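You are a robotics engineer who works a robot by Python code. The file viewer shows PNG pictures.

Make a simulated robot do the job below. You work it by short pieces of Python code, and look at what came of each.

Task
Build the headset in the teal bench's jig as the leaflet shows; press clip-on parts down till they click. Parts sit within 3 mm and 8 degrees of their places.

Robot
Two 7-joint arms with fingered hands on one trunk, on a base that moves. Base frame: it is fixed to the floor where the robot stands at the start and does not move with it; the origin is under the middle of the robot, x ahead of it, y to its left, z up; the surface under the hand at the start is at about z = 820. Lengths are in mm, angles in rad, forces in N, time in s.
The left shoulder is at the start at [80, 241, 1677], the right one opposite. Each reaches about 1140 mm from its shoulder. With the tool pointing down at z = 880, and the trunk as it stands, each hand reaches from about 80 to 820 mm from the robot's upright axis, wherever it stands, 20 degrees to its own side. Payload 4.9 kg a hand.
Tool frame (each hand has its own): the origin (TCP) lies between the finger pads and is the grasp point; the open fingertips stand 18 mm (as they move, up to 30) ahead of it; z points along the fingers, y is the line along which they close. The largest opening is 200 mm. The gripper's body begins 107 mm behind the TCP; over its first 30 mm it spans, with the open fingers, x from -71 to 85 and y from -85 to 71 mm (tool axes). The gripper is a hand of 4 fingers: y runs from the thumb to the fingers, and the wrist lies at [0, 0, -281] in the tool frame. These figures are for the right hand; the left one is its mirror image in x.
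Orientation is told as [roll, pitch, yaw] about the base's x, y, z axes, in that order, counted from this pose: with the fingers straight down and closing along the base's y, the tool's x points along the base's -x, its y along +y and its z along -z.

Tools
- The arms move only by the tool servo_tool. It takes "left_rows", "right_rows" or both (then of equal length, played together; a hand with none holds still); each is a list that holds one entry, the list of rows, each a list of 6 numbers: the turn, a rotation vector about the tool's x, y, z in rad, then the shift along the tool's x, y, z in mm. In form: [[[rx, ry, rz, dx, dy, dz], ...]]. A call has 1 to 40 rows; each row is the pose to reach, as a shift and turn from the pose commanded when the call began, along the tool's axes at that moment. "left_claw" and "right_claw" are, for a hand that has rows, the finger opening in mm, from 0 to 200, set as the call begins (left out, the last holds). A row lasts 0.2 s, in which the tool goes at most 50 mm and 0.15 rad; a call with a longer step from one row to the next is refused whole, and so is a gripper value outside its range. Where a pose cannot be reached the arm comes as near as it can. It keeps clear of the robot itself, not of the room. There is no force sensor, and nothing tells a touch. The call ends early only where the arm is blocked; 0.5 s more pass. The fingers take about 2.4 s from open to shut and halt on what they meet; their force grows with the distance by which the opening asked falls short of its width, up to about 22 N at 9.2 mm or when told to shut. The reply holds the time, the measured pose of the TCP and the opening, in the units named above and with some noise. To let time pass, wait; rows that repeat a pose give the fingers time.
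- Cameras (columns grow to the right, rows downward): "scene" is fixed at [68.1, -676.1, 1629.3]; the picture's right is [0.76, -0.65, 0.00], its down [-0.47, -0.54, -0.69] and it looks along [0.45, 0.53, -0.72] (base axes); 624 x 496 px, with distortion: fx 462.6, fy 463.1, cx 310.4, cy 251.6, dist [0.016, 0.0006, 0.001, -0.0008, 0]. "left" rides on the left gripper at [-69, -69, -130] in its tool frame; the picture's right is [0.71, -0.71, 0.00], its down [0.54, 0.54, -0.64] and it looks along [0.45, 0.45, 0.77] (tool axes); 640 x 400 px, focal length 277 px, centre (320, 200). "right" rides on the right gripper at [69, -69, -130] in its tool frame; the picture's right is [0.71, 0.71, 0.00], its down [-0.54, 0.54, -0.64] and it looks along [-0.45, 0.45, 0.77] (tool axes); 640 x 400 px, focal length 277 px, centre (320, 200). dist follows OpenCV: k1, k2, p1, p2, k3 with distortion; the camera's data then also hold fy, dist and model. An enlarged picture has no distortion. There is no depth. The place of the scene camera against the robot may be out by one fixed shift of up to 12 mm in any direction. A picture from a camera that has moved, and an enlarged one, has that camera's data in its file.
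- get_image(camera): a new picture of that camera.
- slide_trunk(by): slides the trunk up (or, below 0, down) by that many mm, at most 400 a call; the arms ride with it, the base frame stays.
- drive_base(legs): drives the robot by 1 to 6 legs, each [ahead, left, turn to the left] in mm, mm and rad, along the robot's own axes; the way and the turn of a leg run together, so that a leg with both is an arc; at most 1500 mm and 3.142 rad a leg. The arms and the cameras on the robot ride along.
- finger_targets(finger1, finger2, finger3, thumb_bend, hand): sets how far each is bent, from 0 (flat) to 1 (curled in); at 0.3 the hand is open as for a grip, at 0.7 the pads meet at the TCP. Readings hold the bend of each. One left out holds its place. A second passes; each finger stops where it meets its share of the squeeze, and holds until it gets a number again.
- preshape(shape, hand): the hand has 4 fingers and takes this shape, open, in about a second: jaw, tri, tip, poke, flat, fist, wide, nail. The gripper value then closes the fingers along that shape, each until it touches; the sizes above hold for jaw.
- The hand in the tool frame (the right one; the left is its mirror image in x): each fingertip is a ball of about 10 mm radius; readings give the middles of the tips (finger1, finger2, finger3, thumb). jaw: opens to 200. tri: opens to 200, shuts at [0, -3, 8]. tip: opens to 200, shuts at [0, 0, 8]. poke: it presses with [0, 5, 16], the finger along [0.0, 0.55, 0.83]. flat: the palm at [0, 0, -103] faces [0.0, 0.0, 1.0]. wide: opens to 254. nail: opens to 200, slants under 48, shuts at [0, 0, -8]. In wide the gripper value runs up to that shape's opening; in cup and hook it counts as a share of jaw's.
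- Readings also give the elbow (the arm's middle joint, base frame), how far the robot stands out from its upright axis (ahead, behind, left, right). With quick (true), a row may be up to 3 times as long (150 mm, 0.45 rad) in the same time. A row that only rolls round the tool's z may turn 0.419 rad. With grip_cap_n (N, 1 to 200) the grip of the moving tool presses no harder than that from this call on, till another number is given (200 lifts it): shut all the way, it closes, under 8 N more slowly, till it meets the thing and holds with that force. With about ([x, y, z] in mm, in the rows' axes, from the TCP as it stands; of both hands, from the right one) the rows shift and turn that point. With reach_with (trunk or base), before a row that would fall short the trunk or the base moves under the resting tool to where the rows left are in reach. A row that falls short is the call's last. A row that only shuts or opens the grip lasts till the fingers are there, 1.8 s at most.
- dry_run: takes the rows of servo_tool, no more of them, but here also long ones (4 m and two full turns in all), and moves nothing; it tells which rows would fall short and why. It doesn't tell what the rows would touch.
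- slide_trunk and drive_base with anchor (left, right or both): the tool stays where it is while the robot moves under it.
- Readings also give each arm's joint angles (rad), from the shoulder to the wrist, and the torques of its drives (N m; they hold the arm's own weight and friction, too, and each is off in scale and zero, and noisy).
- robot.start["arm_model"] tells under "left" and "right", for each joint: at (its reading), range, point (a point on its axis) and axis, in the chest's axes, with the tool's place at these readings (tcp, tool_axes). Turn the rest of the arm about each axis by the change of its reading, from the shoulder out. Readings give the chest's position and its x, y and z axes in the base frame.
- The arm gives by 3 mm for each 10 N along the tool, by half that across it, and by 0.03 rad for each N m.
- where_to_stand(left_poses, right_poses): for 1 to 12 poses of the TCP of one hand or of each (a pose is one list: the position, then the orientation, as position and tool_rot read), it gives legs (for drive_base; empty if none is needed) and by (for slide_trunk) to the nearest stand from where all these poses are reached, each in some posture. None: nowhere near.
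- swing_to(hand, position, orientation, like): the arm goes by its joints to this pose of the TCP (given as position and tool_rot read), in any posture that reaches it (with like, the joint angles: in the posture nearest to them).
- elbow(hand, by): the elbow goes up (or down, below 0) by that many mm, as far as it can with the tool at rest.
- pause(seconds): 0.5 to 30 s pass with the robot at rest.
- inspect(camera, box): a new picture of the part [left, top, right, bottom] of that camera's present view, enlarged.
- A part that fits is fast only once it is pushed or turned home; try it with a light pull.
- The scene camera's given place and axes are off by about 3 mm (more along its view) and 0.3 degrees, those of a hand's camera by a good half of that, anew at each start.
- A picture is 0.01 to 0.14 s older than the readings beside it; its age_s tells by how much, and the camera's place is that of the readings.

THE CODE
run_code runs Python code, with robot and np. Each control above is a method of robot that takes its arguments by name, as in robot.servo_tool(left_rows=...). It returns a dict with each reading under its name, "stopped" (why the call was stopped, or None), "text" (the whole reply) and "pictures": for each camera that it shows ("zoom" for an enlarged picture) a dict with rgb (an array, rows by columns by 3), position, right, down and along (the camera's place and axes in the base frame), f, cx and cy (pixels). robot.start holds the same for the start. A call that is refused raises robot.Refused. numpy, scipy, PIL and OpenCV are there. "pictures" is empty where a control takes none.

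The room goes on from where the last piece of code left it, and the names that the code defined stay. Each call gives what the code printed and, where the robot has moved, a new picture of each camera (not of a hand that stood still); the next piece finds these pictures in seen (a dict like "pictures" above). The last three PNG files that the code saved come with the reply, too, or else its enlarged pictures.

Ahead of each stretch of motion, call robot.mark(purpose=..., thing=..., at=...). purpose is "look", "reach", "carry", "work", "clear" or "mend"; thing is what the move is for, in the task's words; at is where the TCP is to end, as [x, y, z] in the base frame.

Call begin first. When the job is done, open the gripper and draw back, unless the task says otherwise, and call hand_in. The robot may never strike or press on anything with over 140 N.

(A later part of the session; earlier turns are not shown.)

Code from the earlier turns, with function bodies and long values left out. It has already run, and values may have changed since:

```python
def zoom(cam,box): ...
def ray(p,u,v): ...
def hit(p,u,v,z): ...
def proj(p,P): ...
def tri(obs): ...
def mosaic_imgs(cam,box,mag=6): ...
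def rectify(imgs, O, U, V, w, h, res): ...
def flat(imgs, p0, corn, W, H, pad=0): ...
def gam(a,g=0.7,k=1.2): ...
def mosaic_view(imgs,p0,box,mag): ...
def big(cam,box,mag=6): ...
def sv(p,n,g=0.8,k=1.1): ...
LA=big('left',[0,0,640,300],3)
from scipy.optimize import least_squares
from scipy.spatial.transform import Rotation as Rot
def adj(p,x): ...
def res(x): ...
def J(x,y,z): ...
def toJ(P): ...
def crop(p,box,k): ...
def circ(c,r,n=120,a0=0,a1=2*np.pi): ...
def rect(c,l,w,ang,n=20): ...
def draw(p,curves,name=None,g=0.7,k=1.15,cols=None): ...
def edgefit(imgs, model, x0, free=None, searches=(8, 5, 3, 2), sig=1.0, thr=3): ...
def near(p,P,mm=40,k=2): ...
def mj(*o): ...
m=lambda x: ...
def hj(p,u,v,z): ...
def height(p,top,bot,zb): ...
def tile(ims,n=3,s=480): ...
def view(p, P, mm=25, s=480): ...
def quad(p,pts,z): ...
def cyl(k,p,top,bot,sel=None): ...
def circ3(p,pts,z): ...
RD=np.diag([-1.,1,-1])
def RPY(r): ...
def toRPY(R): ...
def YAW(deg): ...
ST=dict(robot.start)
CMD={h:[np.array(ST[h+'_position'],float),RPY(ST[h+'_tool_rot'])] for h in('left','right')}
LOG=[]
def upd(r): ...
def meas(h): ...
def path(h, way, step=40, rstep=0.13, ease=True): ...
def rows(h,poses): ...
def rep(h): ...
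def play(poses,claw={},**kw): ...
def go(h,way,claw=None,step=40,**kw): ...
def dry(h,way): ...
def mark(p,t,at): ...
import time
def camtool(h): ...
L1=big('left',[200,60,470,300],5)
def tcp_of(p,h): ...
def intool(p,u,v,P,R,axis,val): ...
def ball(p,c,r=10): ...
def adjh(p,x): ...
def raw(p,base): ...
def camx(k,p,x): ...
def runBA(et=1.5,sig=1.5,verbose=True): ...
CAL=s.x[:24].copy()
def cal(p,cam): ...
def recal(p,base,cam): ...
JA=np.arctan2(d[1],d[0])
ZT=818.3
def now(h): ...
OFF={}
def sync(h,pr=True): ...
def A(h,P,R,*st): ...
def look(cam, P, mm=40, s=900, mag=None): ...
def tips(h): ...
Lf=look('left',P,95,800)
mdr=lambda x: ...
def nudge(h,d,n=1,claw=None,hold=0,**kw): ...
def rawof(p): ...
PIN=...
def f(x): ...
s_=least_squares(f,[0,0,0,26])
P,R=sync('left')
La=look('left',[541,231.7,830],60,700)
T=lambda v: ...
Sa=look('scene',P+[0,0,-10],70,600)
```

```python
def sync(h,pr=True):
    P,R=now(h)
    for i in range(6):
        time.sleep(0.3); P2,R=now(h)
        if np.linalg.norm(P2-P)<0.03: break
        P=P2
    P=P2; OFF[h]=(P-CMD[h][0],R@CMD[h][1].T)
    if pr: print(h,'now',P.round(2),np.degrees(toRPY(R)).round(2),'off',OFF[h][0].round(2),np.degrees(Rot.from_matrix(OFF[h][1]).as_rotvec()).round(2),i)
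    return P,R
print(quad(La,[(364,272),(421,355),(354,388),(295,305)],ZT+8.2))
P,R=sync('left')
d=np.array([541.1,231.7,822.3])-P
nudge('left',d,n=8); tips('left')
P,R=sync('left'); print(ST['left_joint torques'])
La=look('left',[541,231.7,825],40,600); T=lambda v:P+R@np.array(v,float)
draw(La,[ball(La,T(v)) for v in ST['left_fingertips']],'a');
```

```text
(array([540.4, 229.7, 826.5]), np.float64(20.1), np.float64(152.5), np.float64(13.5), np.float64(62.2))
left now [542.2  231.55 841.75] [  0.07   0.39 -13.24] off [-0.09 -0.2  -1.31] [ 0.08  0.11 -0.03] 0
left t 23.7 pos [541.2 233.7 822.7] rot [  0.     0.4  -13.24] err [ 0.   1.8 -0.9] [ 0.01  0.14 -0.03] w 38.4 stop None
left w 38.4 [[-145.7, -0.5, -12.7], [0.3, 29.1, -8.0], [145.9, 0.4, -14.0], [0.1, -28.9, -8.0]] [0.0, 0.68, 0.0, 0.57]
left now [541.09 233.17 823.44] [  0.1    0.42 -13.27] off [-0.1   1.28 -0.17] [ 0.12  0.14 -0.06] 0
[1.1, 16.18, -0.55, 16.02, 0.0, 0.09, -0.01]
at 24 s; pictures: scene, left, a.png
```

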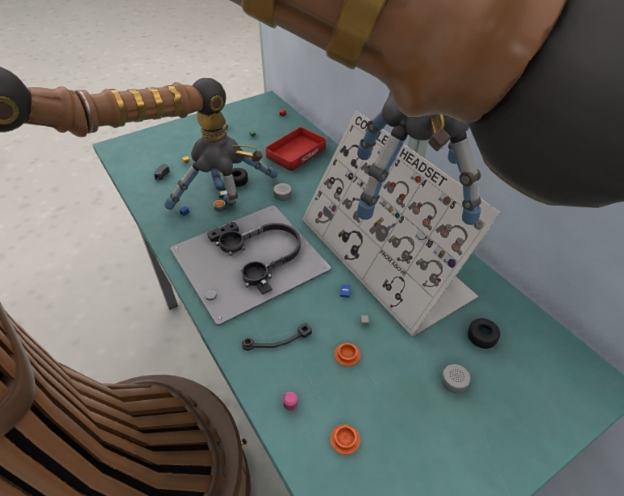

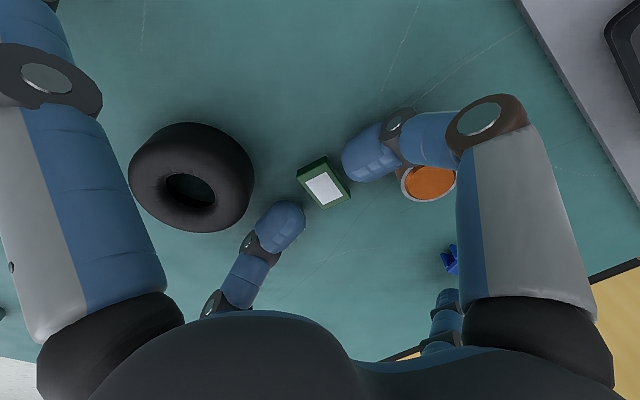

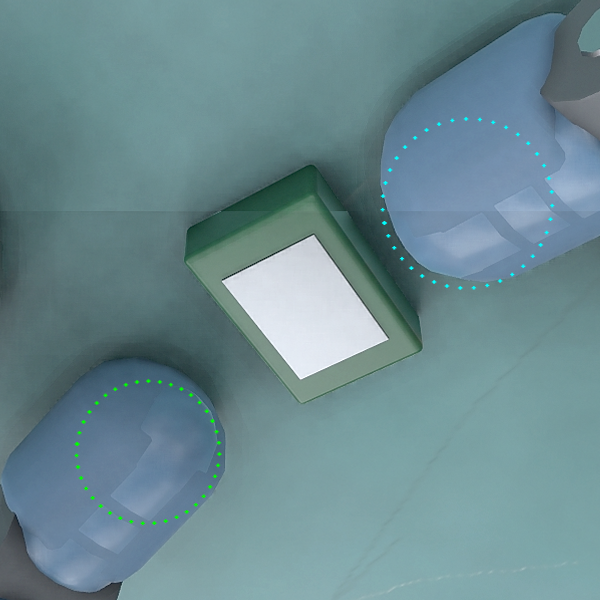

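```python
print(quad(La,[(315,234),(389,339),(301,380),(222,279)],ZT+8.2),CMD['left'][0])
nudge('left',[-0.2,-0.7,-2.0],n=2); tips('left')
P,R=sync('left'); print(ST['left_joint torques'])
La=look('left',[541,231.7,825],40,600); T=lambda v:P+R@np.array(v,float)
draw(La,[ball(La,T(v)) for v in ST['left_fingertips']],'a');
```

```text
(array([539.9, 231.6, 826.5]), np.float64(20.2), np.float64(152.6), np.float64(13.9), np.float64(62.9)) [541.191 231.897 823.606]
left t 24.5 pos [539.9 233.2 822.4] rot [  0.     0.4  -13.24] err [-1.1  2.   0.8] [ 0.01  0.14 -0.03] w 38.2 stop None
left w 38.2 [[-145.7, -0.5, -12.7], [0.3, 29.1, -8.0], [145.9, 0.4, -14.0], [0.1, -28.9, -8.0]] [0.0, 0.68, 0.0, 0.57]
left now [541.33 230.89 822.59] [  0.09   0.31 -13.26] off [ 0.34 -0.31  0.98] [ 0.08  0.03 -0.06] 0
[0.82, 15.81, -0.32, 15.27, 0.08, 0.06, -0.03]
at 24 s; pictures: scene, a.png
```

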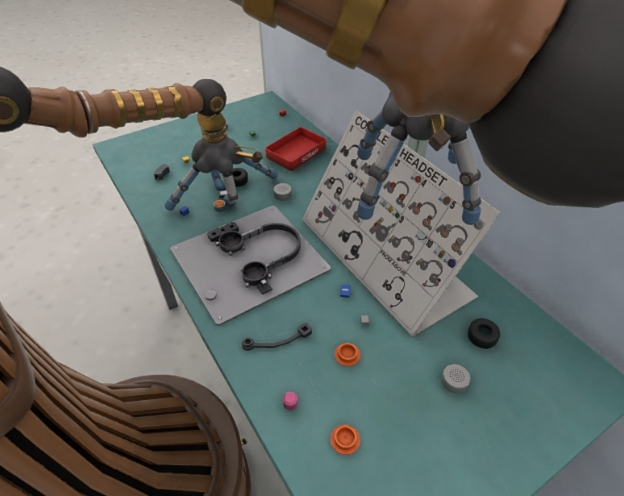

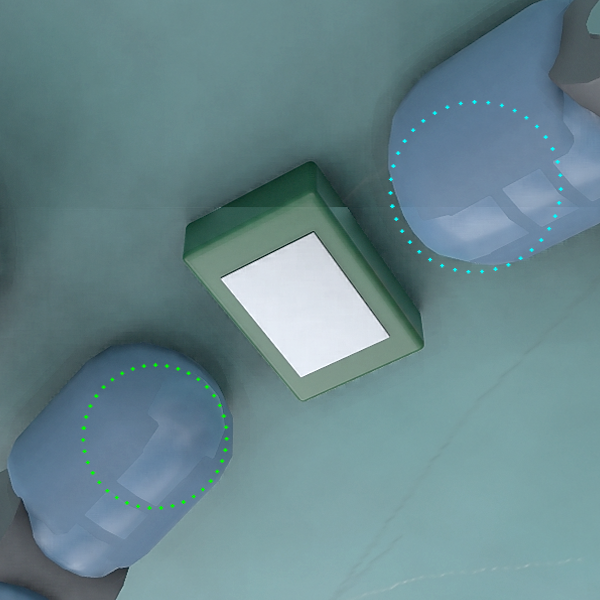

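```python
nudge('left',[0,0,-1.0],n=1); tips('left'); print(ST['left_joint torques'])
nudge('left',[0,0,0],claw=0,grip_cap_n=5); tips('left')
P,R=sync('left'); print(ST['left_joint torques'])
La=look('left',[541,231.7,825],40,600); T=lambda v:P+R@np.array(v,float)
draw(La,[ball(La,T(v)) for v in ST['left_fingertips']],'a'); Sa=look('scene',P,40,500); sv(Sa,'b')
```

```text
left t 24.8 pos [540.  233.2 822.3] rot [ -0.06   0.34 -13.18] err [-1.   2.   1.7] [-0.05  0.1   0.03] w 38.8 stop None
left w 38.8 [[-145.7, -0.5, -12.7], [0.3, 29.1, -8.0], [145.9, 0.4, -14.0], [0.1, -28.9, -8.0]] [0.0, 0.68, 0.0, 0.57]
[1.07, 16.13, -0.72, 14.6, 0.12, 0.2, 0.0]
left t 25.5 pos [540.1 233.  822.2] rot [ -0.06   0.34 -13.18] err [-0.9  1.8  1.6] [-0.05  0.1   0.03] w 24.2 stop None
left w 24.2 [[-145.7, -0.5, -12.7], [0.1, 21.3, -7.7], [145.9, 0.4, -14.0], [0.7, -20.8, -7.0]] [0.0, 0.71, 0.0, 0.6]
left now [541.47 230.61 822.38] [  0.1    0.3  -13.28] off [ 0.48 -0.59  1.78] [ 0.09  0.02 -0.07] 0
[1.56, 15.95, -0.05, 15.18, 0.15, 0.06, -0.11]
at 26 s; pictures: scene, left, a.png, b.png
```

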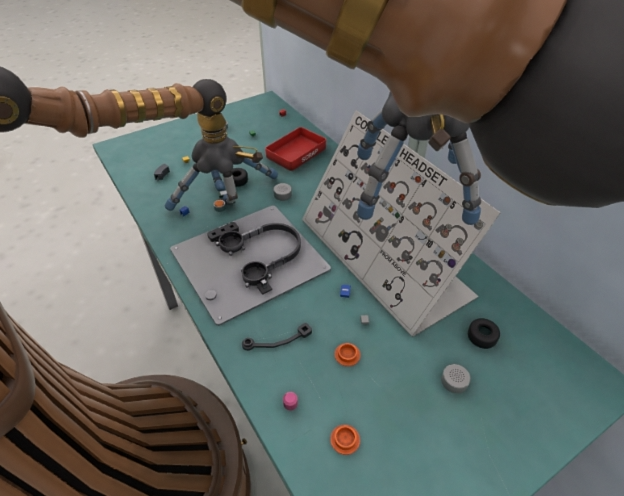

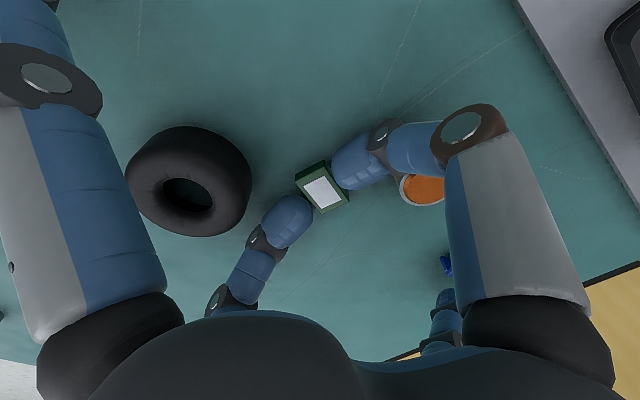

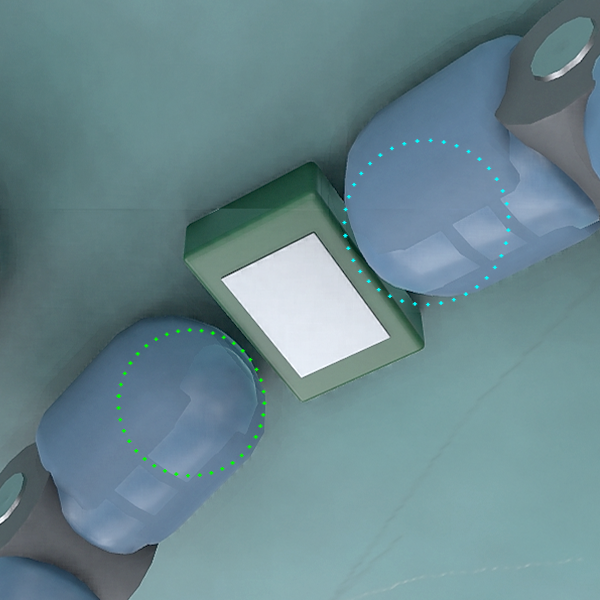

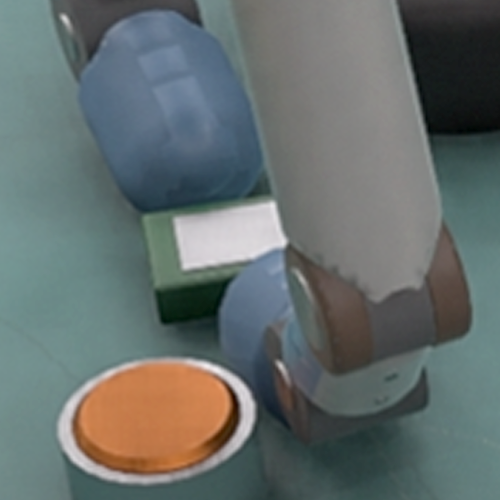

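```python
nudge('left',[0,0,1.5],claw=0,hold=3,grip_cap_n=8); tips('left')
P,R=sync('left'); print(ST['left_joint torques'])
La=look('left',[541,231.7,825],40,600); T=lambda v:P+R@np.array(v,float)
draw(La,[ball(La,T(v)) for v in ST['left_fingertips']],'a'); Sa=look('scene',P,40,500); sv(Sa,'b')
```

```text
left t 26.8 pos [542.3 234.  825.2] rot [  0.11   0.11 -13.12] err [1.3 2.8 3.1] [ 0.06 -0.16  0.08] w 17.7 stop None
left w 17.7 [[-132.4, 0.0, -2.6], [-0.2, 16.8, -8.9], [132.1, 0.1, -3.0], [0.3, -18.6, -8.6]] [0.14, 0.73, 0.15, 0.61]
left now [540.45 231.63 824.26] [  0.14   0.16 -13.18] off [-0.54  0.44  2.15] [ 0.09 -0.12  0.02] 0
[1.83, 14.01, -0.32, 12.74, 0.01, -0.04, -0.11]
at 27 s; pictures: scene, left, a.png, b.png
```

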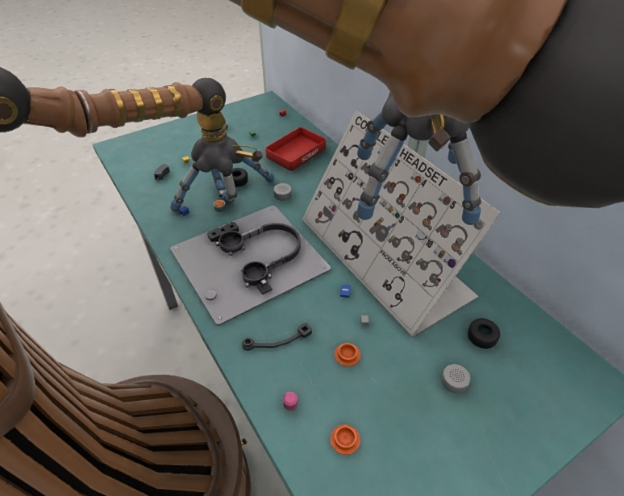

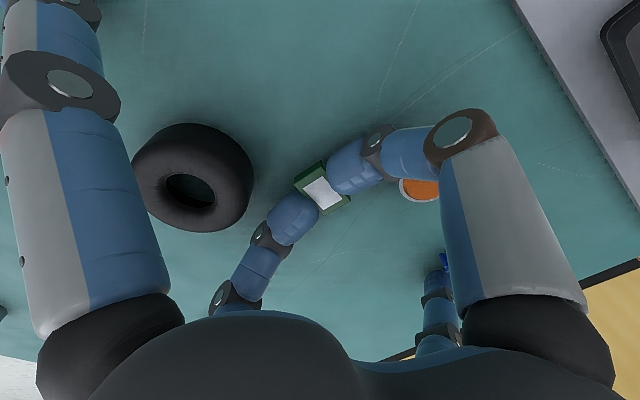

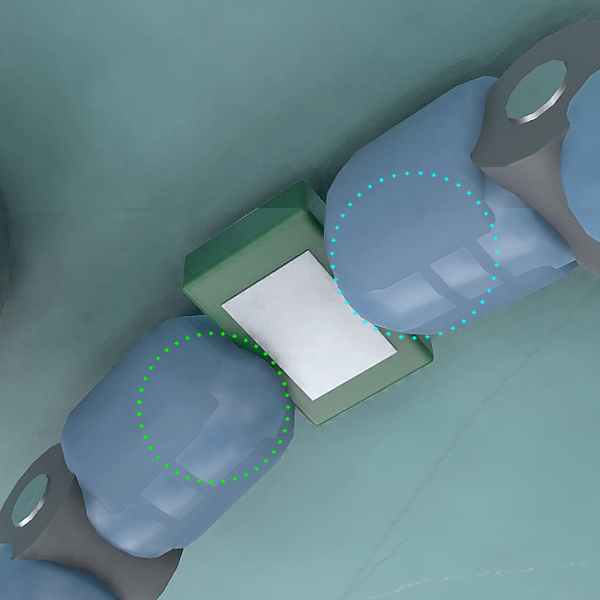

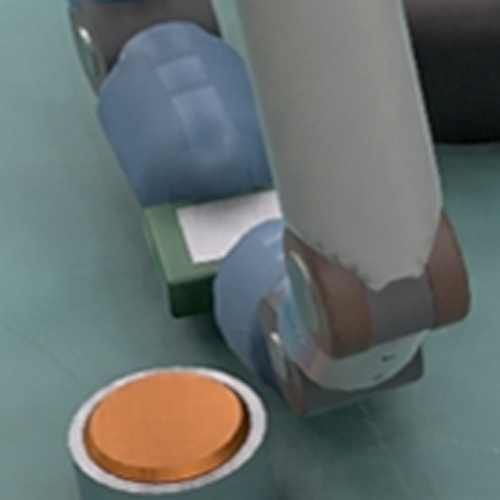

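```python
mark('carry','green board',[427,-66.7,862])
nudge('left',[0,0,40],n=5); tips('left')
P,R=sync('left'); print(ST['left_joint torques'])
La=look('left',P,30,600); T=lambda v:P+R@np.array(v,float)
draw(La,[ball(La,T(v)) for v in ST['left_fingertips']],'a'); Sa=look('scene',P,30,500); sv(Sa,'b')
```

```text
left t 28.3 pos [541.6 232.1 862.2] rot [  0.06   0.29 -13.24] err [0.6 0.9 0.1] [ 0.04  0.02 -0.03] w 18.0 stop None
left w 18.0 [[-116.0, -0.6, 6.4], [-0.2, 16.8, -8.9], [115.8, 0.2, 6.4], [0.3, -18.6, -8.6]] [0.26, 0.73, 0.26, 0.61]
left now [540.9  231.65 862.28] [  0.12   0.36 -13.24] off [-0.09  0.45  0.17] [ 0.12  0.07 -0.04] 0
[1.66, 16.19, -0.07, 15.6, 0.04, -0.01, -0.1]
at 28 s; pictures: scene, left, a.png, b.png
```

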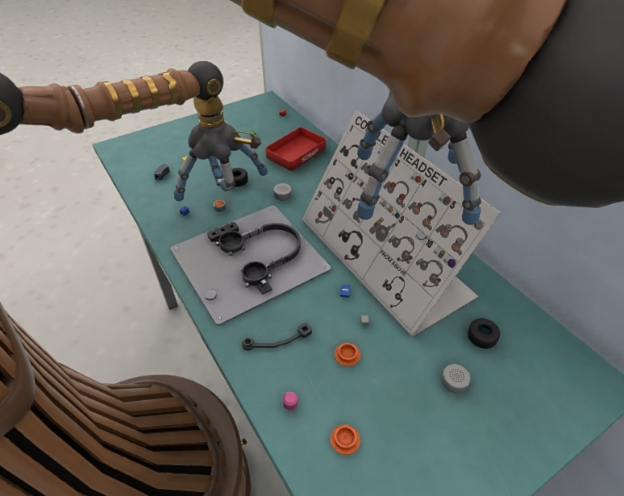

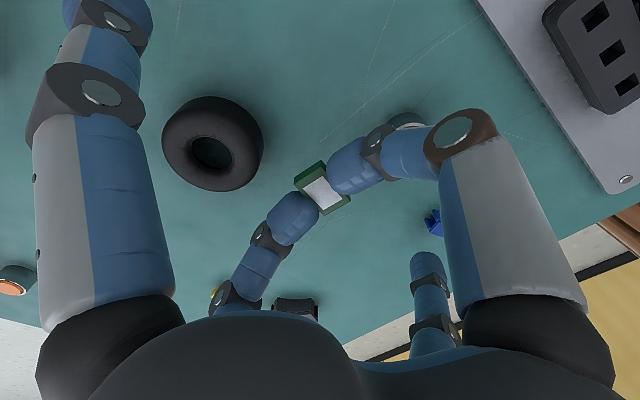

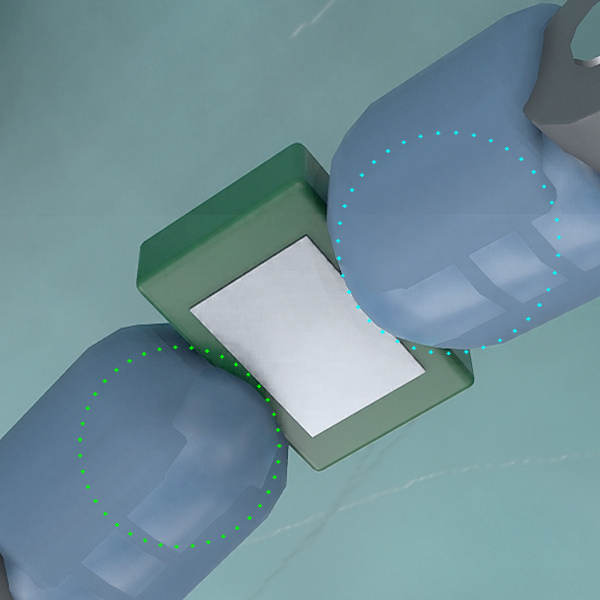

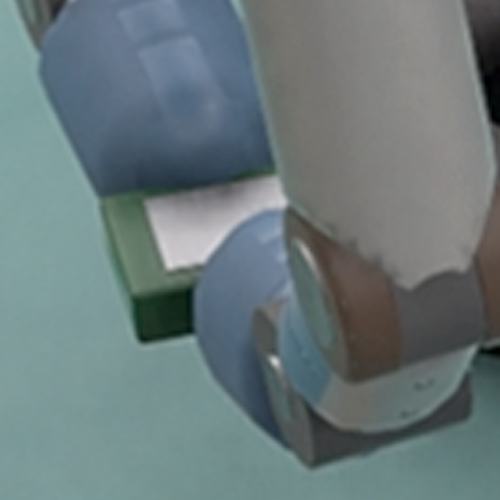

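```python
lab=[(306,236),(427,372),(314,437),(190,309)]
def pnp(p,uv,pts,P,R,x0,tilt=True):
    # pose in tool frame of a rigid point set (object z up = -tool z)
    def f(x):
        Ro=R@RD@Rot.from_euler('xyz',x[3:6]).as_matrix(); X=P+R@x[:3]+np.array(pts)@Ro.T
        return np.r_[(proj(p,X)-np.array(uv)).ravel(),x[3:5]/(0.1 if tilt else 1e-4)]
    s=least_squares(f,x0); return s.x[:3].round(2),np.degrees(s.x[3:]).round(1),s.fun.round(1)
LP=[(10,-7,0),(-10,-7,0),(-10,7,0),(10,7,0)]
print(pnp(La,lab,LP,P,R,[0,0,-6,0,0,-.15]),pnp(La,lab,LP,P,R,[0,0,-6,0,0,-.15],False))
r=upd(robot.finger_targets(finger1=0,finger3=0,hand='left')); tips('left')
P,R=sync('left')
La=look('left',P,30,600); sv(La,'a')
```

```text
(array([ 1.4 ,  0.01, -5.34]), array([ 0.8,  2. , -7.7]), array([-0. , -0.1,  0. ,  0.1, -0.1, -0.2,  0. ,  0.1,  0.1,  0.3])) (array([ 0.47, -0.9 , -6.98]), array([ 0. ,  0. , -8.1]), array([ 0.9,  1.1,  1.2, -0.4, -0.8, -1.7, -1.4,  0.7,  0. ,  0. ]))
left w 106.8 [[-119.8, -0.5, 5.0], [-0.2, 15.7, -8.8], [122.5, 0.0, 1.6], [-0.4, -16.9, -9.3]] [0.23, 0.73, 0.21, 0.61]
left now [540.95 231.66 862.04] [  0.11   0.42 -13.23] off [-0.04  0.46 -0.06] [ 0.13  0.14 -0.03] 0
at 29 s; pictures: scene, left, a.png
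```

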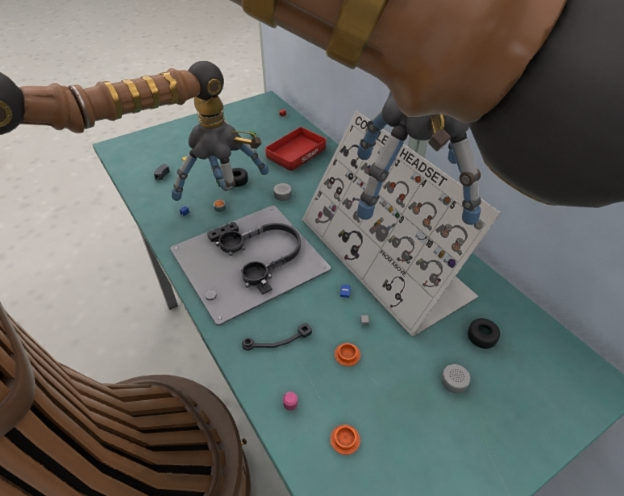

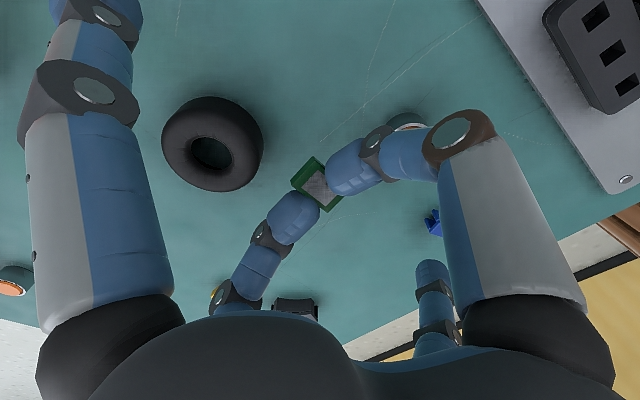

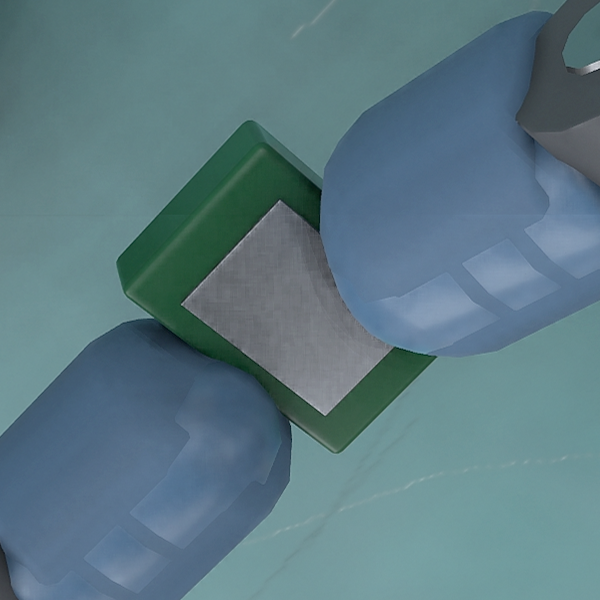

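```python
top=[(262,143),(126,296),(336,454)]
def f2(x):
    Ro=R@RD@Rot.from_euler('xyz',x[3:6]).as_matrix()
    pts=np.array([(10,-7,0),(-10,7,0),(10,7,0),(14.3,-9.5,-.5),(14.3,9.5,-.5),(-14.3,9.5,-.5),(14.3,-9.5,-7.8),(14.3,9.5,-7.8)])
    uv=np.array([(279,199),(326,415),(181,305),(262,143),(126,296),(336,454),(248,121),(117,263)])
    w=np.array([1,1,1,.3,.3,.3,.3,.3])[:,None]
    return ((proj(La,P+R@x[:3]+pts@Ro.T)-uv)*w).ravel()
for x0 in([0,0,-6,.4,0,-.1],[0,0,-6,-.4,0,-.1]):
    s_=least_squares(f2,x0); print(s_.x[:3].round(1),np.degrees(s_.x[3:]).round(1),s_.fun.round(1))
Sa=look('scene',P,30,500); sv(Sa,'b'); print(LOG[-1])
```

```text
[-1.2 -1.6 -4.4] [16.6 -1.  -0.2] [ 0.4 -0.9 -0.1  0.1 -1.   0.1  0.5  1.8  0.7  0.1  0.4 -0.7  0.1  0.4  0.5  0.6]
[-1.2 -1.6 -4.4] [16.6 -1.  -0.2] [ 0.4 -0.9 -0.1  0.1 -1.   0.1  0.5  1.8  0.7  0.1  0.4 -0.7  0.1  0.4  0.5  0.6]
{'stopped': None, 't': 29.3, 'left_position': [541.6, 232.1, 861.9], 'left_tool_rot': [0.001, 0.005, -0.231], 'left_width': 106.8, 'left_shape': 'fingers', 'left_bend': [0.23, 0.73, 0.21, 0.61], 'left_fingertips': [[-119.8, -0.5, 5.0], [-0.2, 15.7, -8.8], [122.5, 0.0, 1.6], [-0.4, -16.9, -9.3]], 'left_joint angles': [0.019, 0.026, -0.037, 1.436, 0.0, -1.464, 1.358], 'left_joint torques': [1.56, 15.95, -0.14, 15.86, 0.05, 0.09, -0.08], 'left_elbow': [133.1, 238.0, 1233.6], 'right_position': [598.3, -319.2, 1156.9], 'right_tool_rot': [0.002, 0.003, -0.001], 'right_width': 199.9, 'right_shape': 'jaw', 'right_bend': [0.3, 0.3, 0.3, 0.3], 'right_fingertips': [[109.6, 0.2, 7.7], [0.6, 109.3, 8.2], [-109.9, -0.3, 8.4], [-0.3, -109.9, 8.4]], 'right_joint angles': [1.115, 1.236, -1.855, 1.894, 1.157, -1.422, -0.712], 'right_joint torques': [-2.4, 27.01, 16.72, 7.53, 0.45, 0.1, -0.44], 'right_elbow': [301.6,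 -597.9, 1520.8], 'trunk travel left (down, up)': [-695.0, 145.0], 'robot x, y, heading': [-2.2, -1.6, 0.001], 'stands out': [718.0, 300.0, 318.0, 686.0], 'chest position': [6.3, -1.6, 1677.2], 'chest axes': [[1.0, 0.0, -0.0035], [0.0, 1.0, 0.0012], [0.0035, -0.0012, 1.0]]}
at 29 s; pictures: b.png
```

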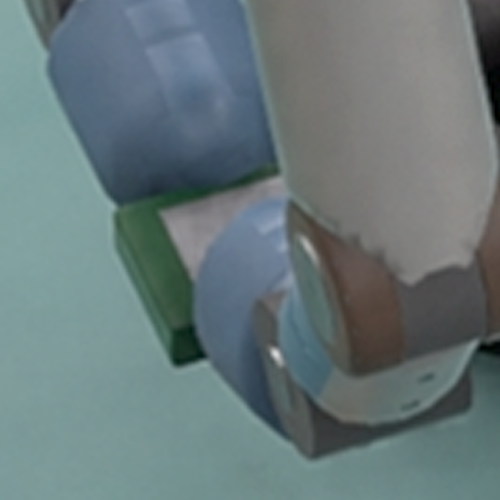

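```python
CAL[20]+=2.0
MO={'left':np.array([-0.4,0.1,-2.1]),'right':np.array([0.5,-0.5,-3.0])}
def B(h,P,R,*st): return (np.array(P,float)-MO[h],R)+tuple(st)
JD=np.degrees(JA); ZR=843.35
cupR=J(-15.1,-60.2,ZR); cupL=J(-15.1,59.9,ZR)
Rb=Rot.from_euler('z',JA).as_matrix()@Rot.from_euler('x',np.radians(-16.6)).as_matrix()@RD
tb=np.array([-1.2,-1.6,-6.4])
tgt=cupR+[0,0,30]-Rb@tb; print(tgt)
dry('left',[B('left',[530,200,876],YAW(-12)),B('left',tgt+[0,0,6],Rb),B('left',tgt,Rb)])
mark('carry','green board',tgt)
go('left',[B('left',[530,200,876],YAW(-12),25),B('left',tgt+[6,15,6],Rb,35),B('left',tgt,Rb,12)]); tips('left')
P,R=sync('left')
La=look('left',cupR+[0,0,8],45,900); sv(La,'a',.65); Sa=look('scene',cupR+[0,0,10],50,600); sv(Sa,'b',.65)
```

```text
[425.992 -66.671 866.76 ]
every row is in reach
left fingertips at the last pose, as now bent (base frame): [[545.0, -84.0, 865.0], [429.0, -48.0, 873.0], [304.0, -49.0, 867.0], [424.0, -79.0, 883.0]]
left t 32.1 pos [426.3 -65.5 868.8] rot [-16.62  -0.06  -7.96] err [-0.1  1.3 -0.1] [-0.02 -0.05  0.09] w 107.2 stop None
left w 107.2 [[-119.6, 0.1, 3.7], [-0.2, 15.7, -8.8], [124.7, 0.1, 0.4], [-0.4, -16.9, -9.3]] [0.23, 0.73, 0.2, 0.61]
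left now [426.08 -68.48 868.32] [-16.6    0.02  -7.92] off [-0.31 -1.71 -0.54] [0.   0.02 0.14] 0
at 32 s; pictures: scene, left, a.png, b.png
```

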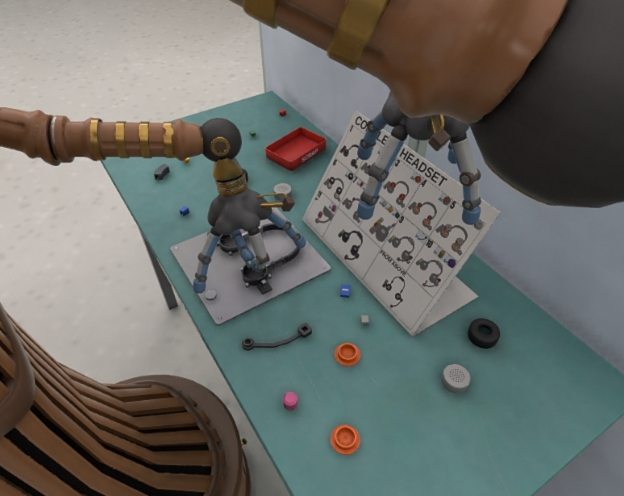

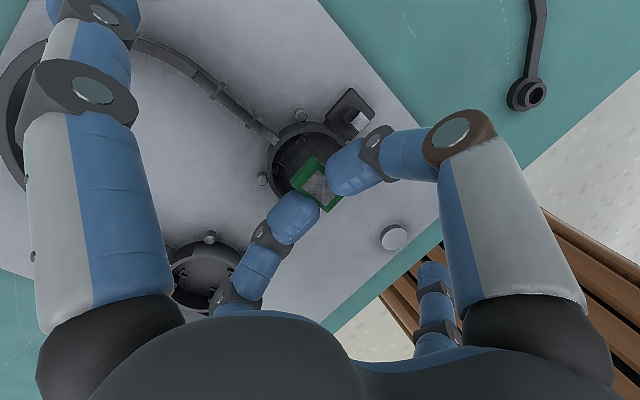

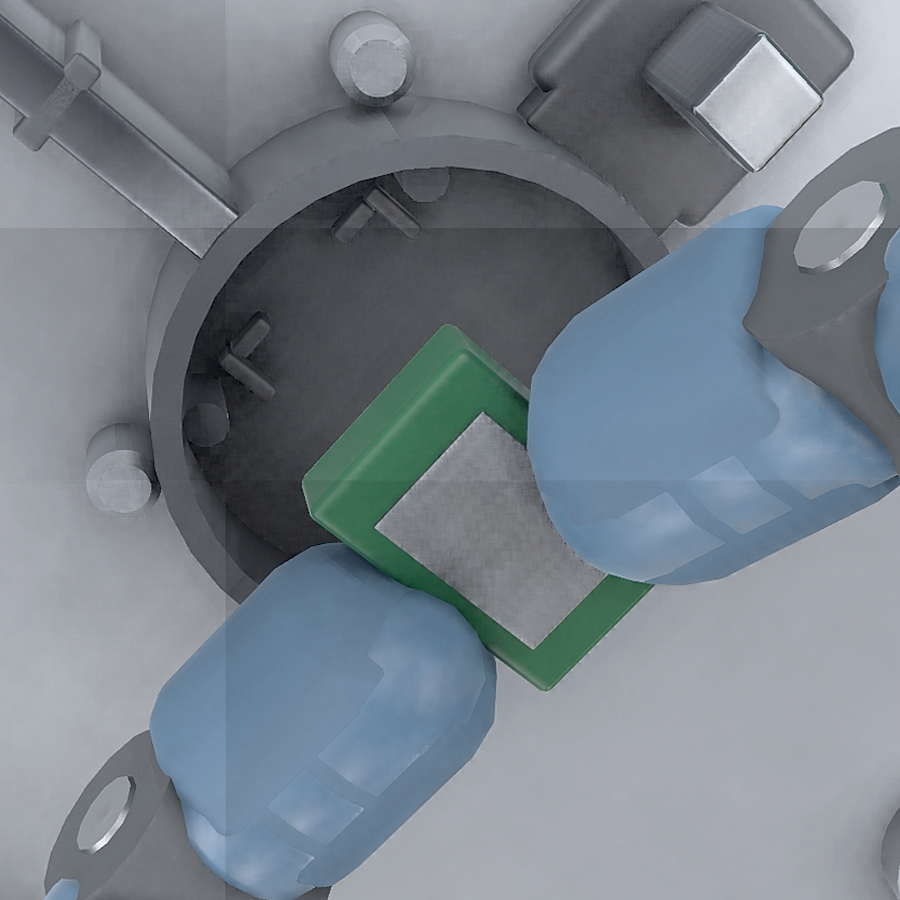

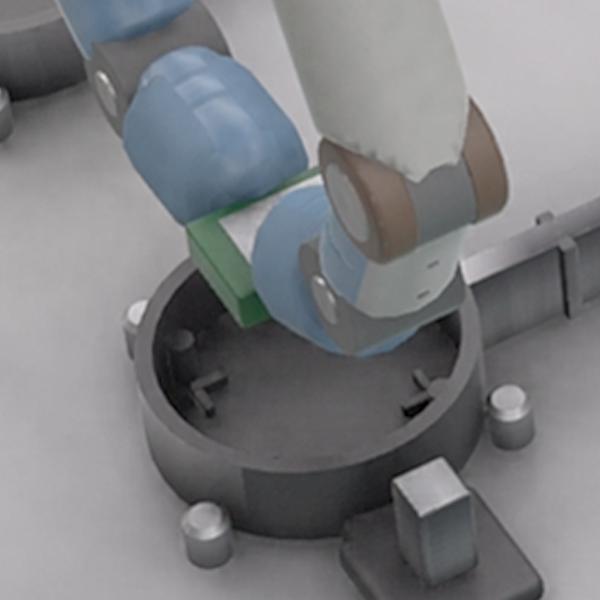

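```python
def shifted(p,d):
    q=dict(p); q['position']=p['position']+np.array(d); return q
def reloc(p,curves,searches=(14,8,4,2),free=None,sig=1.2,thr=2):
    x,e=edgefit([p],lambda x:[c+x for c in curves],[0,0,0],free=free,searches=searches,sig=sig,thr=thr)
    print('reloc',(-x).round(2),e); return shifted(p,-x)
def rims(c): return [circ(c,29.0),circ(c,26.0)]
Lr=reloc(La,rims(cupR)); Sr=reloc(Sa,rims(cupR),free=[0,1],searches=(6,3,2))
print('stop',tri([(Lr,222,362),(Sr,191,391)]),'post top',tri([(Lr,695,112),(Sr,470,488)]))
for z in(828.5,):
  print([ (toJ(hit(Lr,u,v,z))-toJ(cupR)).round(1) for u,v in[(235,356),(267,322),(274,393),(368,207),(341,243),(419,232)]])
BP=np.array([(10,-7,0),(-10,7,0),(10,7,0),(14.3,-9.5,-.5),(14.3,9.5,-.5),(-14.3,9.5,-.5),(14.3,-9.5,-7.8),(14.3,9.5,-7.8)])
def fitpose(obs,x0,prior=None):
    def f(x):
        Ro=Rot.from_euler('xyz',x[3:6]).as_matrix(); out=[]
        for p,pt,uv,w in obs:
            X=x[:3]+Ro@np.array(pt,float); sc=((X-p['position'])@p['along'])/p['f']
            out+=list((proj(p,X)-uv)*sc/w)
        if prior: out+=list(prior(x))
        return np.array(out)
    s=least_squares(f,x0); return s.x,s.fun
obs=[(Lr,BP[i],uv,w) for i,uv,w in[(0,(484,411),.05),(1,(533,650),.05),(2,(374,528),.05),(3,(465,348),.2),(4,(311,518),.2),(5,(549,691),.2),(6,(447,322),.2),(7,(302,484),.2)]]
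obs+=[(Sr,(-10,7,0),(219,219),.2),(Sr,(-14.3,9.5,-.5),(186,224),.4),(Sr,(-14.3,-9.5,-.5),(238,296),.4),(Sr,(-14.3,-9.5,-7.8),(243,329),.4)]
x,f_=fitpose(obs,np.r_[cupR+[0,0,30],0,0,JA]); print(toJ(x[:3])-toJ(cupR),np.degrees(x[3:]),JD,f_.round(1))
print('in tool',R.T@(x[:3]-(P+Lr['position']-La['position'])))
draw(Lr,rims(cupR)+[rect(cupR+[0,0,-15],29,19.4,JA)],'a',.65);
```

```text
reloc [-0.45  0.46 -1.17] (0.22, 119, 128)
reloc [-0.21  0.34 -0.  ] (0.26, 155, 163)
stop (array([430.43 , -38.446, 797.586]), [11.4, 11.4]) post top (array([ 426.235, -108.326,  844.342]), [2.9, 2.9])
[array([ 16. ,  11.3, -14.9]), array([ 15.9,   6.2, -14.9]), array([ 10.1,  11.9, -14.9]), array([ 16. , -10.1, -14.9]), array([ 15.6,  -5.4, -14.9]), array([ 10.1, -11.7, -14.9])]
[-0.187 -1.453 30.438] [ 0.844 -1.008 -8.327] -8.05536718123728 [-0.5 -1.4 -0.1  1.  -0.4 -0.1  0.7  3.3  2.5  0.1 -1.8  0.1  0.9  2.5  1.6  0.1  1.   1.8  1.7  0.1  2.3  0.7  2.2 -0.8]
in tool [-1.183 -1.673 -6.424]
at 32 s; pictures: a.png
```

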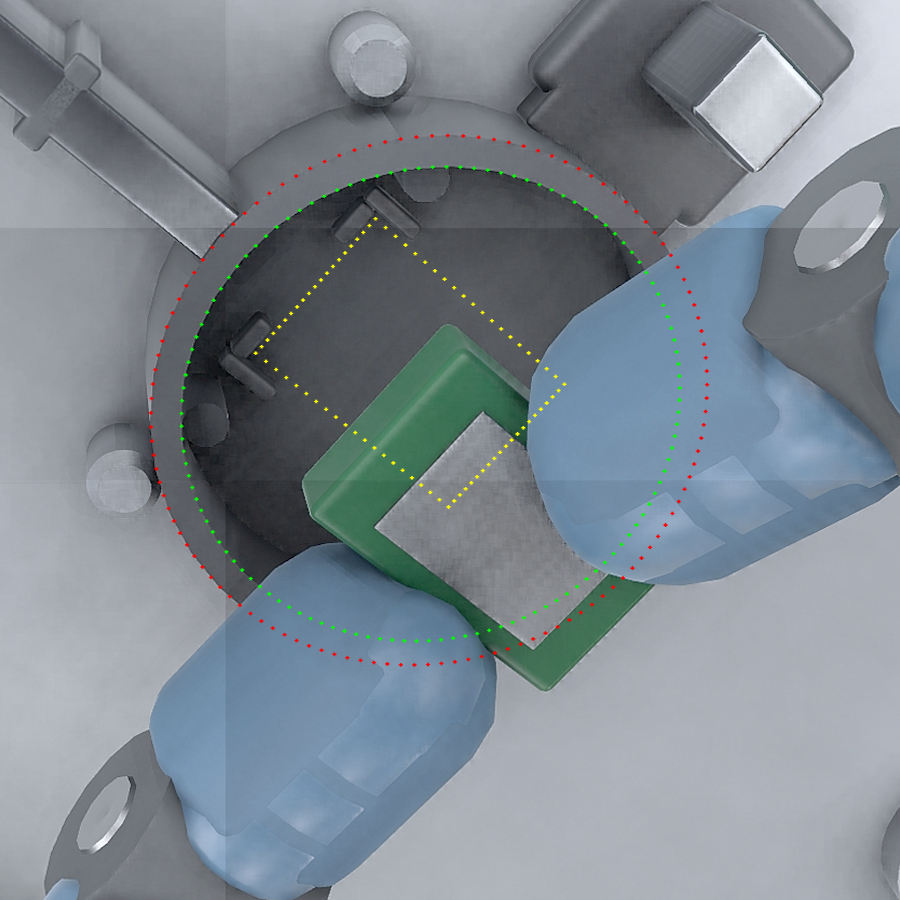

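```python
def Rj(r,p,y): return Rot.from_euler('xyz',np.radians([r,p,JD+y])).as_matrix()@RD
def rel(h,Pn,Rn,Pt,Rt):
    # command that moves the true pose (Pn,Rn) to (Pt,Rt)
    return CMD[h][0]+np.array(Pt)-Pn, Rt@Rn.T@CMD[h][1]
Pn=P+Lr['position']-La['position']; Ro=Rot.from_euler('xyz',x[3:6]).as_matrix()
tb=R.T@(x[:3]-Pn); Rtb=R.T@Ro
Rt=Rj(-3,-1,0); Rbo=Rt@Rtb; print(np.degrees(Rot.from_matrix(Rbo).as_euler('xyz')))
edge=Rt@tb+Rbo@np.array([0,-9.8,-7.8])
Pt=J(-15.1,-60.2-9.8,0)-edge; Pt[2]=ZR+8.9+1.0-(Rt@np.array([0,15.7,-8.8]))[2]
print(Pt,'edge z',Pt[2]+edge[2], [ (toJ(Pt+Rt@np.array(v))).round(1) for v in ST['left_fingertips']])
c=rel('left',Pn,R,Pt,Rt)
mark('carry','green board',Pt)
go('left',[(c[0]+[0,0,12],c[1],8),(c[0]+[0,0,2],c[1],3)]); tips('left')
P,R=sync('left'); print(ST['left_joint torques'])
La=look('left',cupR,45,900); Sa=look('scene',cupR+[0,0,5],50,600)
Lr=reloc(La,rims(cupR)); Sr=reloc(Sa,rims(cupR),free=[0,1],searches=(6,3,2))
Pn=P+Lr['position']-La['position']; print(Pn-Pt)
BW=lambda P,R:[P+R@tb+rect([0,0,z],l,w,0)@(R@Rtb).T for l,w,z in((20,14,0),(29.6,19.6,-7.8))]
draw(Lr,rims(cupR)+BW(Pn,R),'a',.65);draw(Sr,rims(cupR)+BW(Pn,R),'b',.65);
```

```text
[14.456 -1.899 -8.692]
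[425.788 -67.272 845.285] edge z 841.8138668427504 [array([103.2, -61.2, 843.7]), array([-16.4, -45. , 853.3]), array([-141.1,  -61. ,  842.7]), array([-16.2, -77.5, 855.5])]
left t 33.5 pos [426.7 -66.1 850.1] rot [-3.04 -1.26 -8.08] err [ 0.1 -0.1  1.1] [-0.08 -0.27  0.11] w 107.6 stop None
left w 107.6 [[-121.1, 0.5, 4.4], [-0.2, 15.7, -8.8], [124.7, 0.1, 0.4], [-0.4, -16.9, -9.3]] [0.22, 0.73, 0.2, 0.61]
left now [427.62 -66.28 846.44] [-3.13 -1.21 -8.14] off [ 1.07 -0.26 -2.55] [-0.16 -0.21  0.05] 0
[1.5, 13.41, 0.08, 16.23, 0.16, 0.13, -0.06]
reloc [-0.96 -1.22  0.68] (0.23, 145, 153)
reloc [-0.2   0.25 -0.  ] (0.24, 105, 107)
[ 0.872 -0.221  1.831]
at 34 s; pictures: scene, left, a.png, b.png
```

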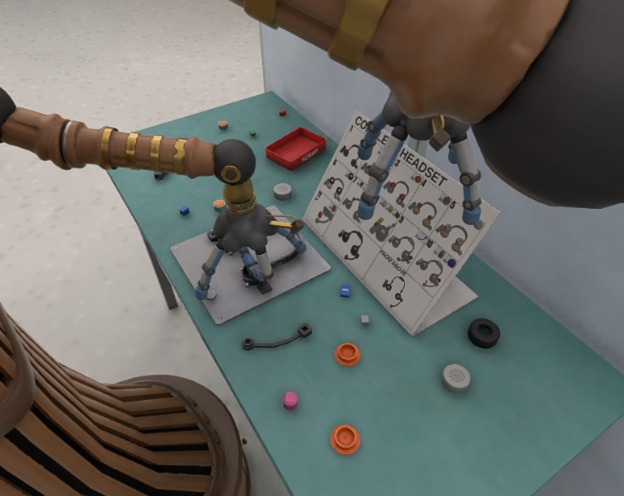

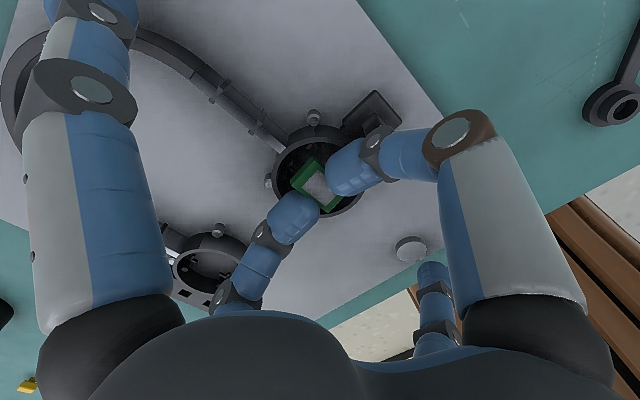

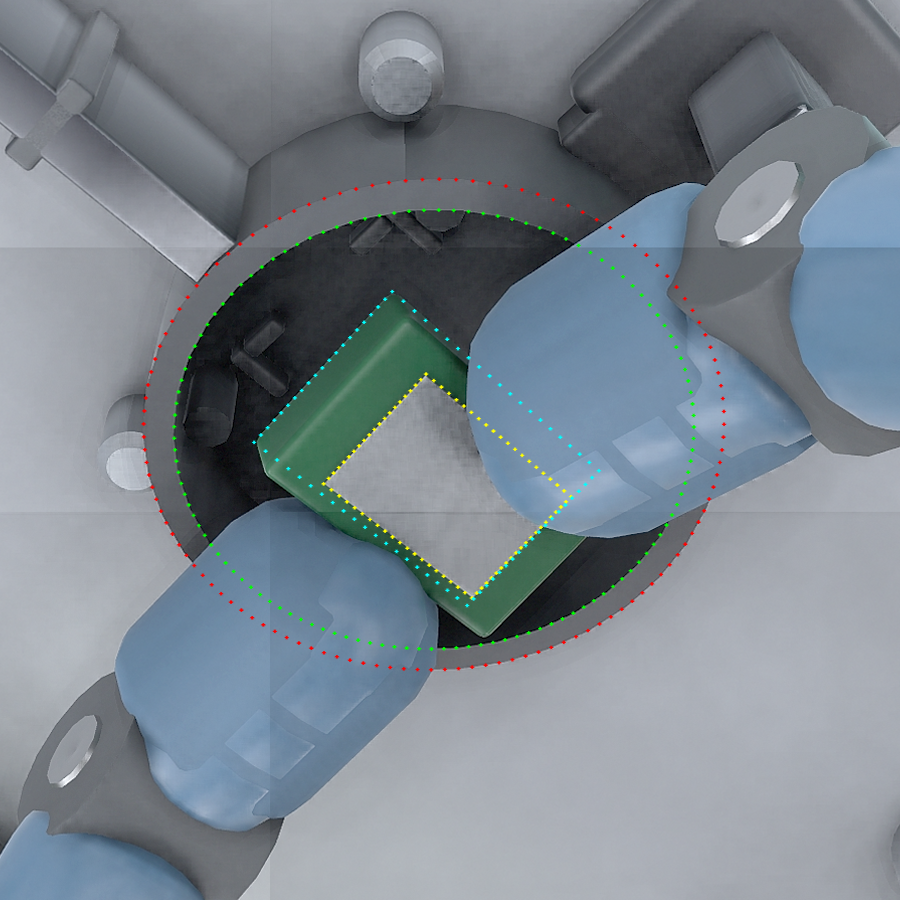

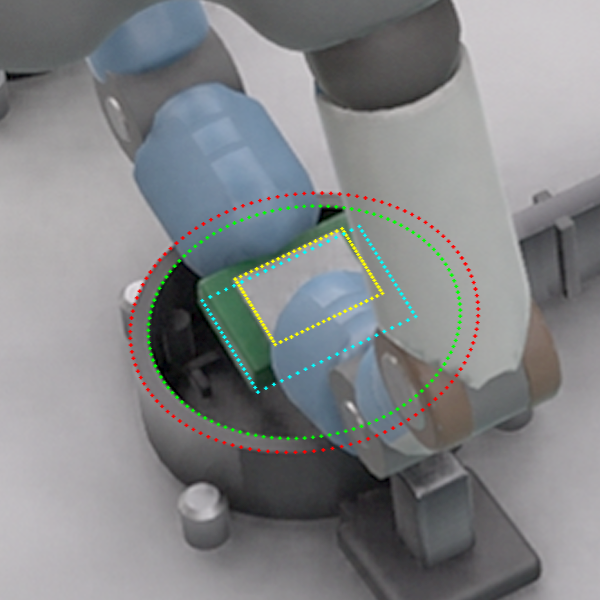

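```python
nudge('left',[-0.85,0.22,-2.4],n=2); tips('left')
P,R=sync('left'); print(ST['left_joint torques'])
La=look('left',cupR,45,900)
Lr=reloc(La,rims(cupR)); Pn=P+Lr['position']-La['position']; print(Pn-Pt)
```

```text
left t 34.4 pos [426.2 -65.5 847.1] rot [-3.04 -1.32 -8.19] err [0.5 0.3 0.5] [-0.08 -0.33 -0.  ] w 108.3 stop None
left w 108.3 [[-121.1, -0.6, 3.3], [-0.2, 15.7, -8.8], [124.7, 0.1, 0.4], [-0.4, -16.9, -9.3]] [0.22, 0.73, 0.2, 0.61]
left now [425.06 -67.11 844.07] [-3.06 -1.25 -8.16] off [-0.64 -1.31 -2.52] [-0.1  -0.25  0.03] 0
[1.27, 14.22, -0.27, 15.22, 0.16, 0.0, 0.09]
reloc [ 0.73 -0.25 -0.02] (0.24, 147, 153)
[-0.002 -0.089 -1.235]
at 34 s; pictures: scene, 365_zoom.png, 366_zoom.png, 367_zoom.png
```

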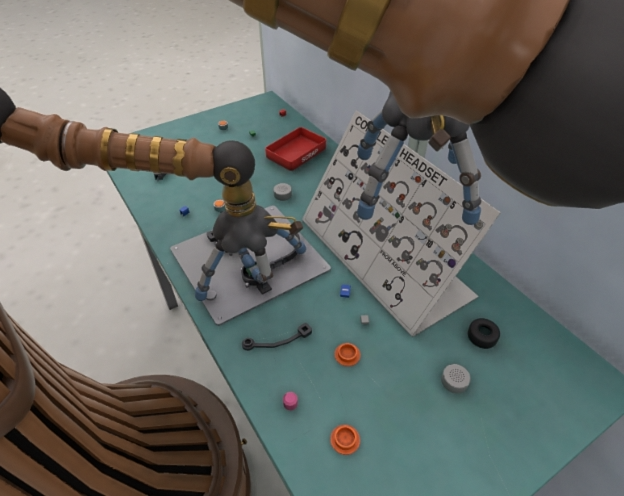

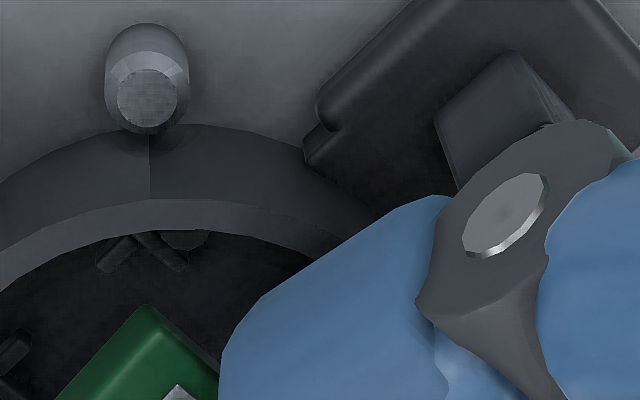

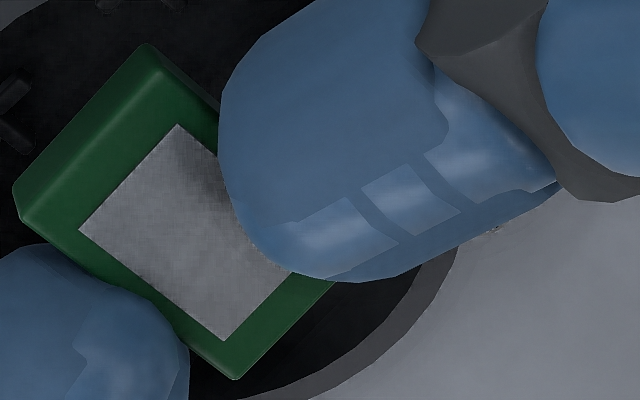

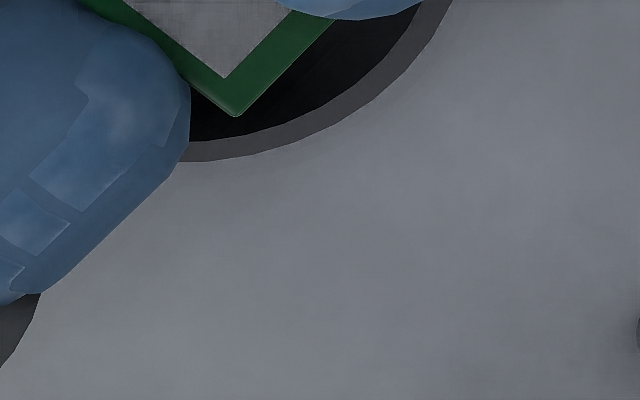

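```python
mark('clear','green board',Pt+[0,0,20])
nudge('left',[0,0,0],claw=28); tips('left'); print(ST['left_shape'])
nudge('left',[0,0,20],n=2); tips('left')
P,R=sync('left')
La=look('left',cupR+[0,0,-8],40,700); Sa=look('scene',cupR,45,500); sv(La,'a',.6); sv(Sa,'b',.6)
```

```text
left t 35.5 pos [426.4 -65.8 847.3] rot [-3.09 -1.15 -8.19] err [ 0.7 -0.   0.7] [-0.12 -0.15 -0.  ] w 26.5 stop None
left w 26.5 [[-122.5, -1.6, 3.1], [0.1, 20.8, -8.9], [124.5, 0.0, 2.0], [0.5, -22.1, -8.2]] [0.22, 0.72, 0.2, 0.6]
nail
left t 36.4 pos [425.9 -65.1 867.3] rot [-3.09 -1.15 -8.19] err [0.2 0.7 0.7] [-0.12 -0.15 -0.  ] w 28.0 stop None
left w 28.0 [[-140.5, -0.1, -8.2], [0.7, 22.5, -8.5], [141.3, 0.2, -9.5], [0.0, -22.4, -8.1]] [0.0, 0.71, 0.0, 0.59]
left now [425.2  -66.67 864.04] [-3.17 -1.18 -8.03] off [-0.5  -0.87 -2.55] [-0.2  -0.17  0.16] 0
at 36 s; pictures: scene, left, a.png, b.png
```

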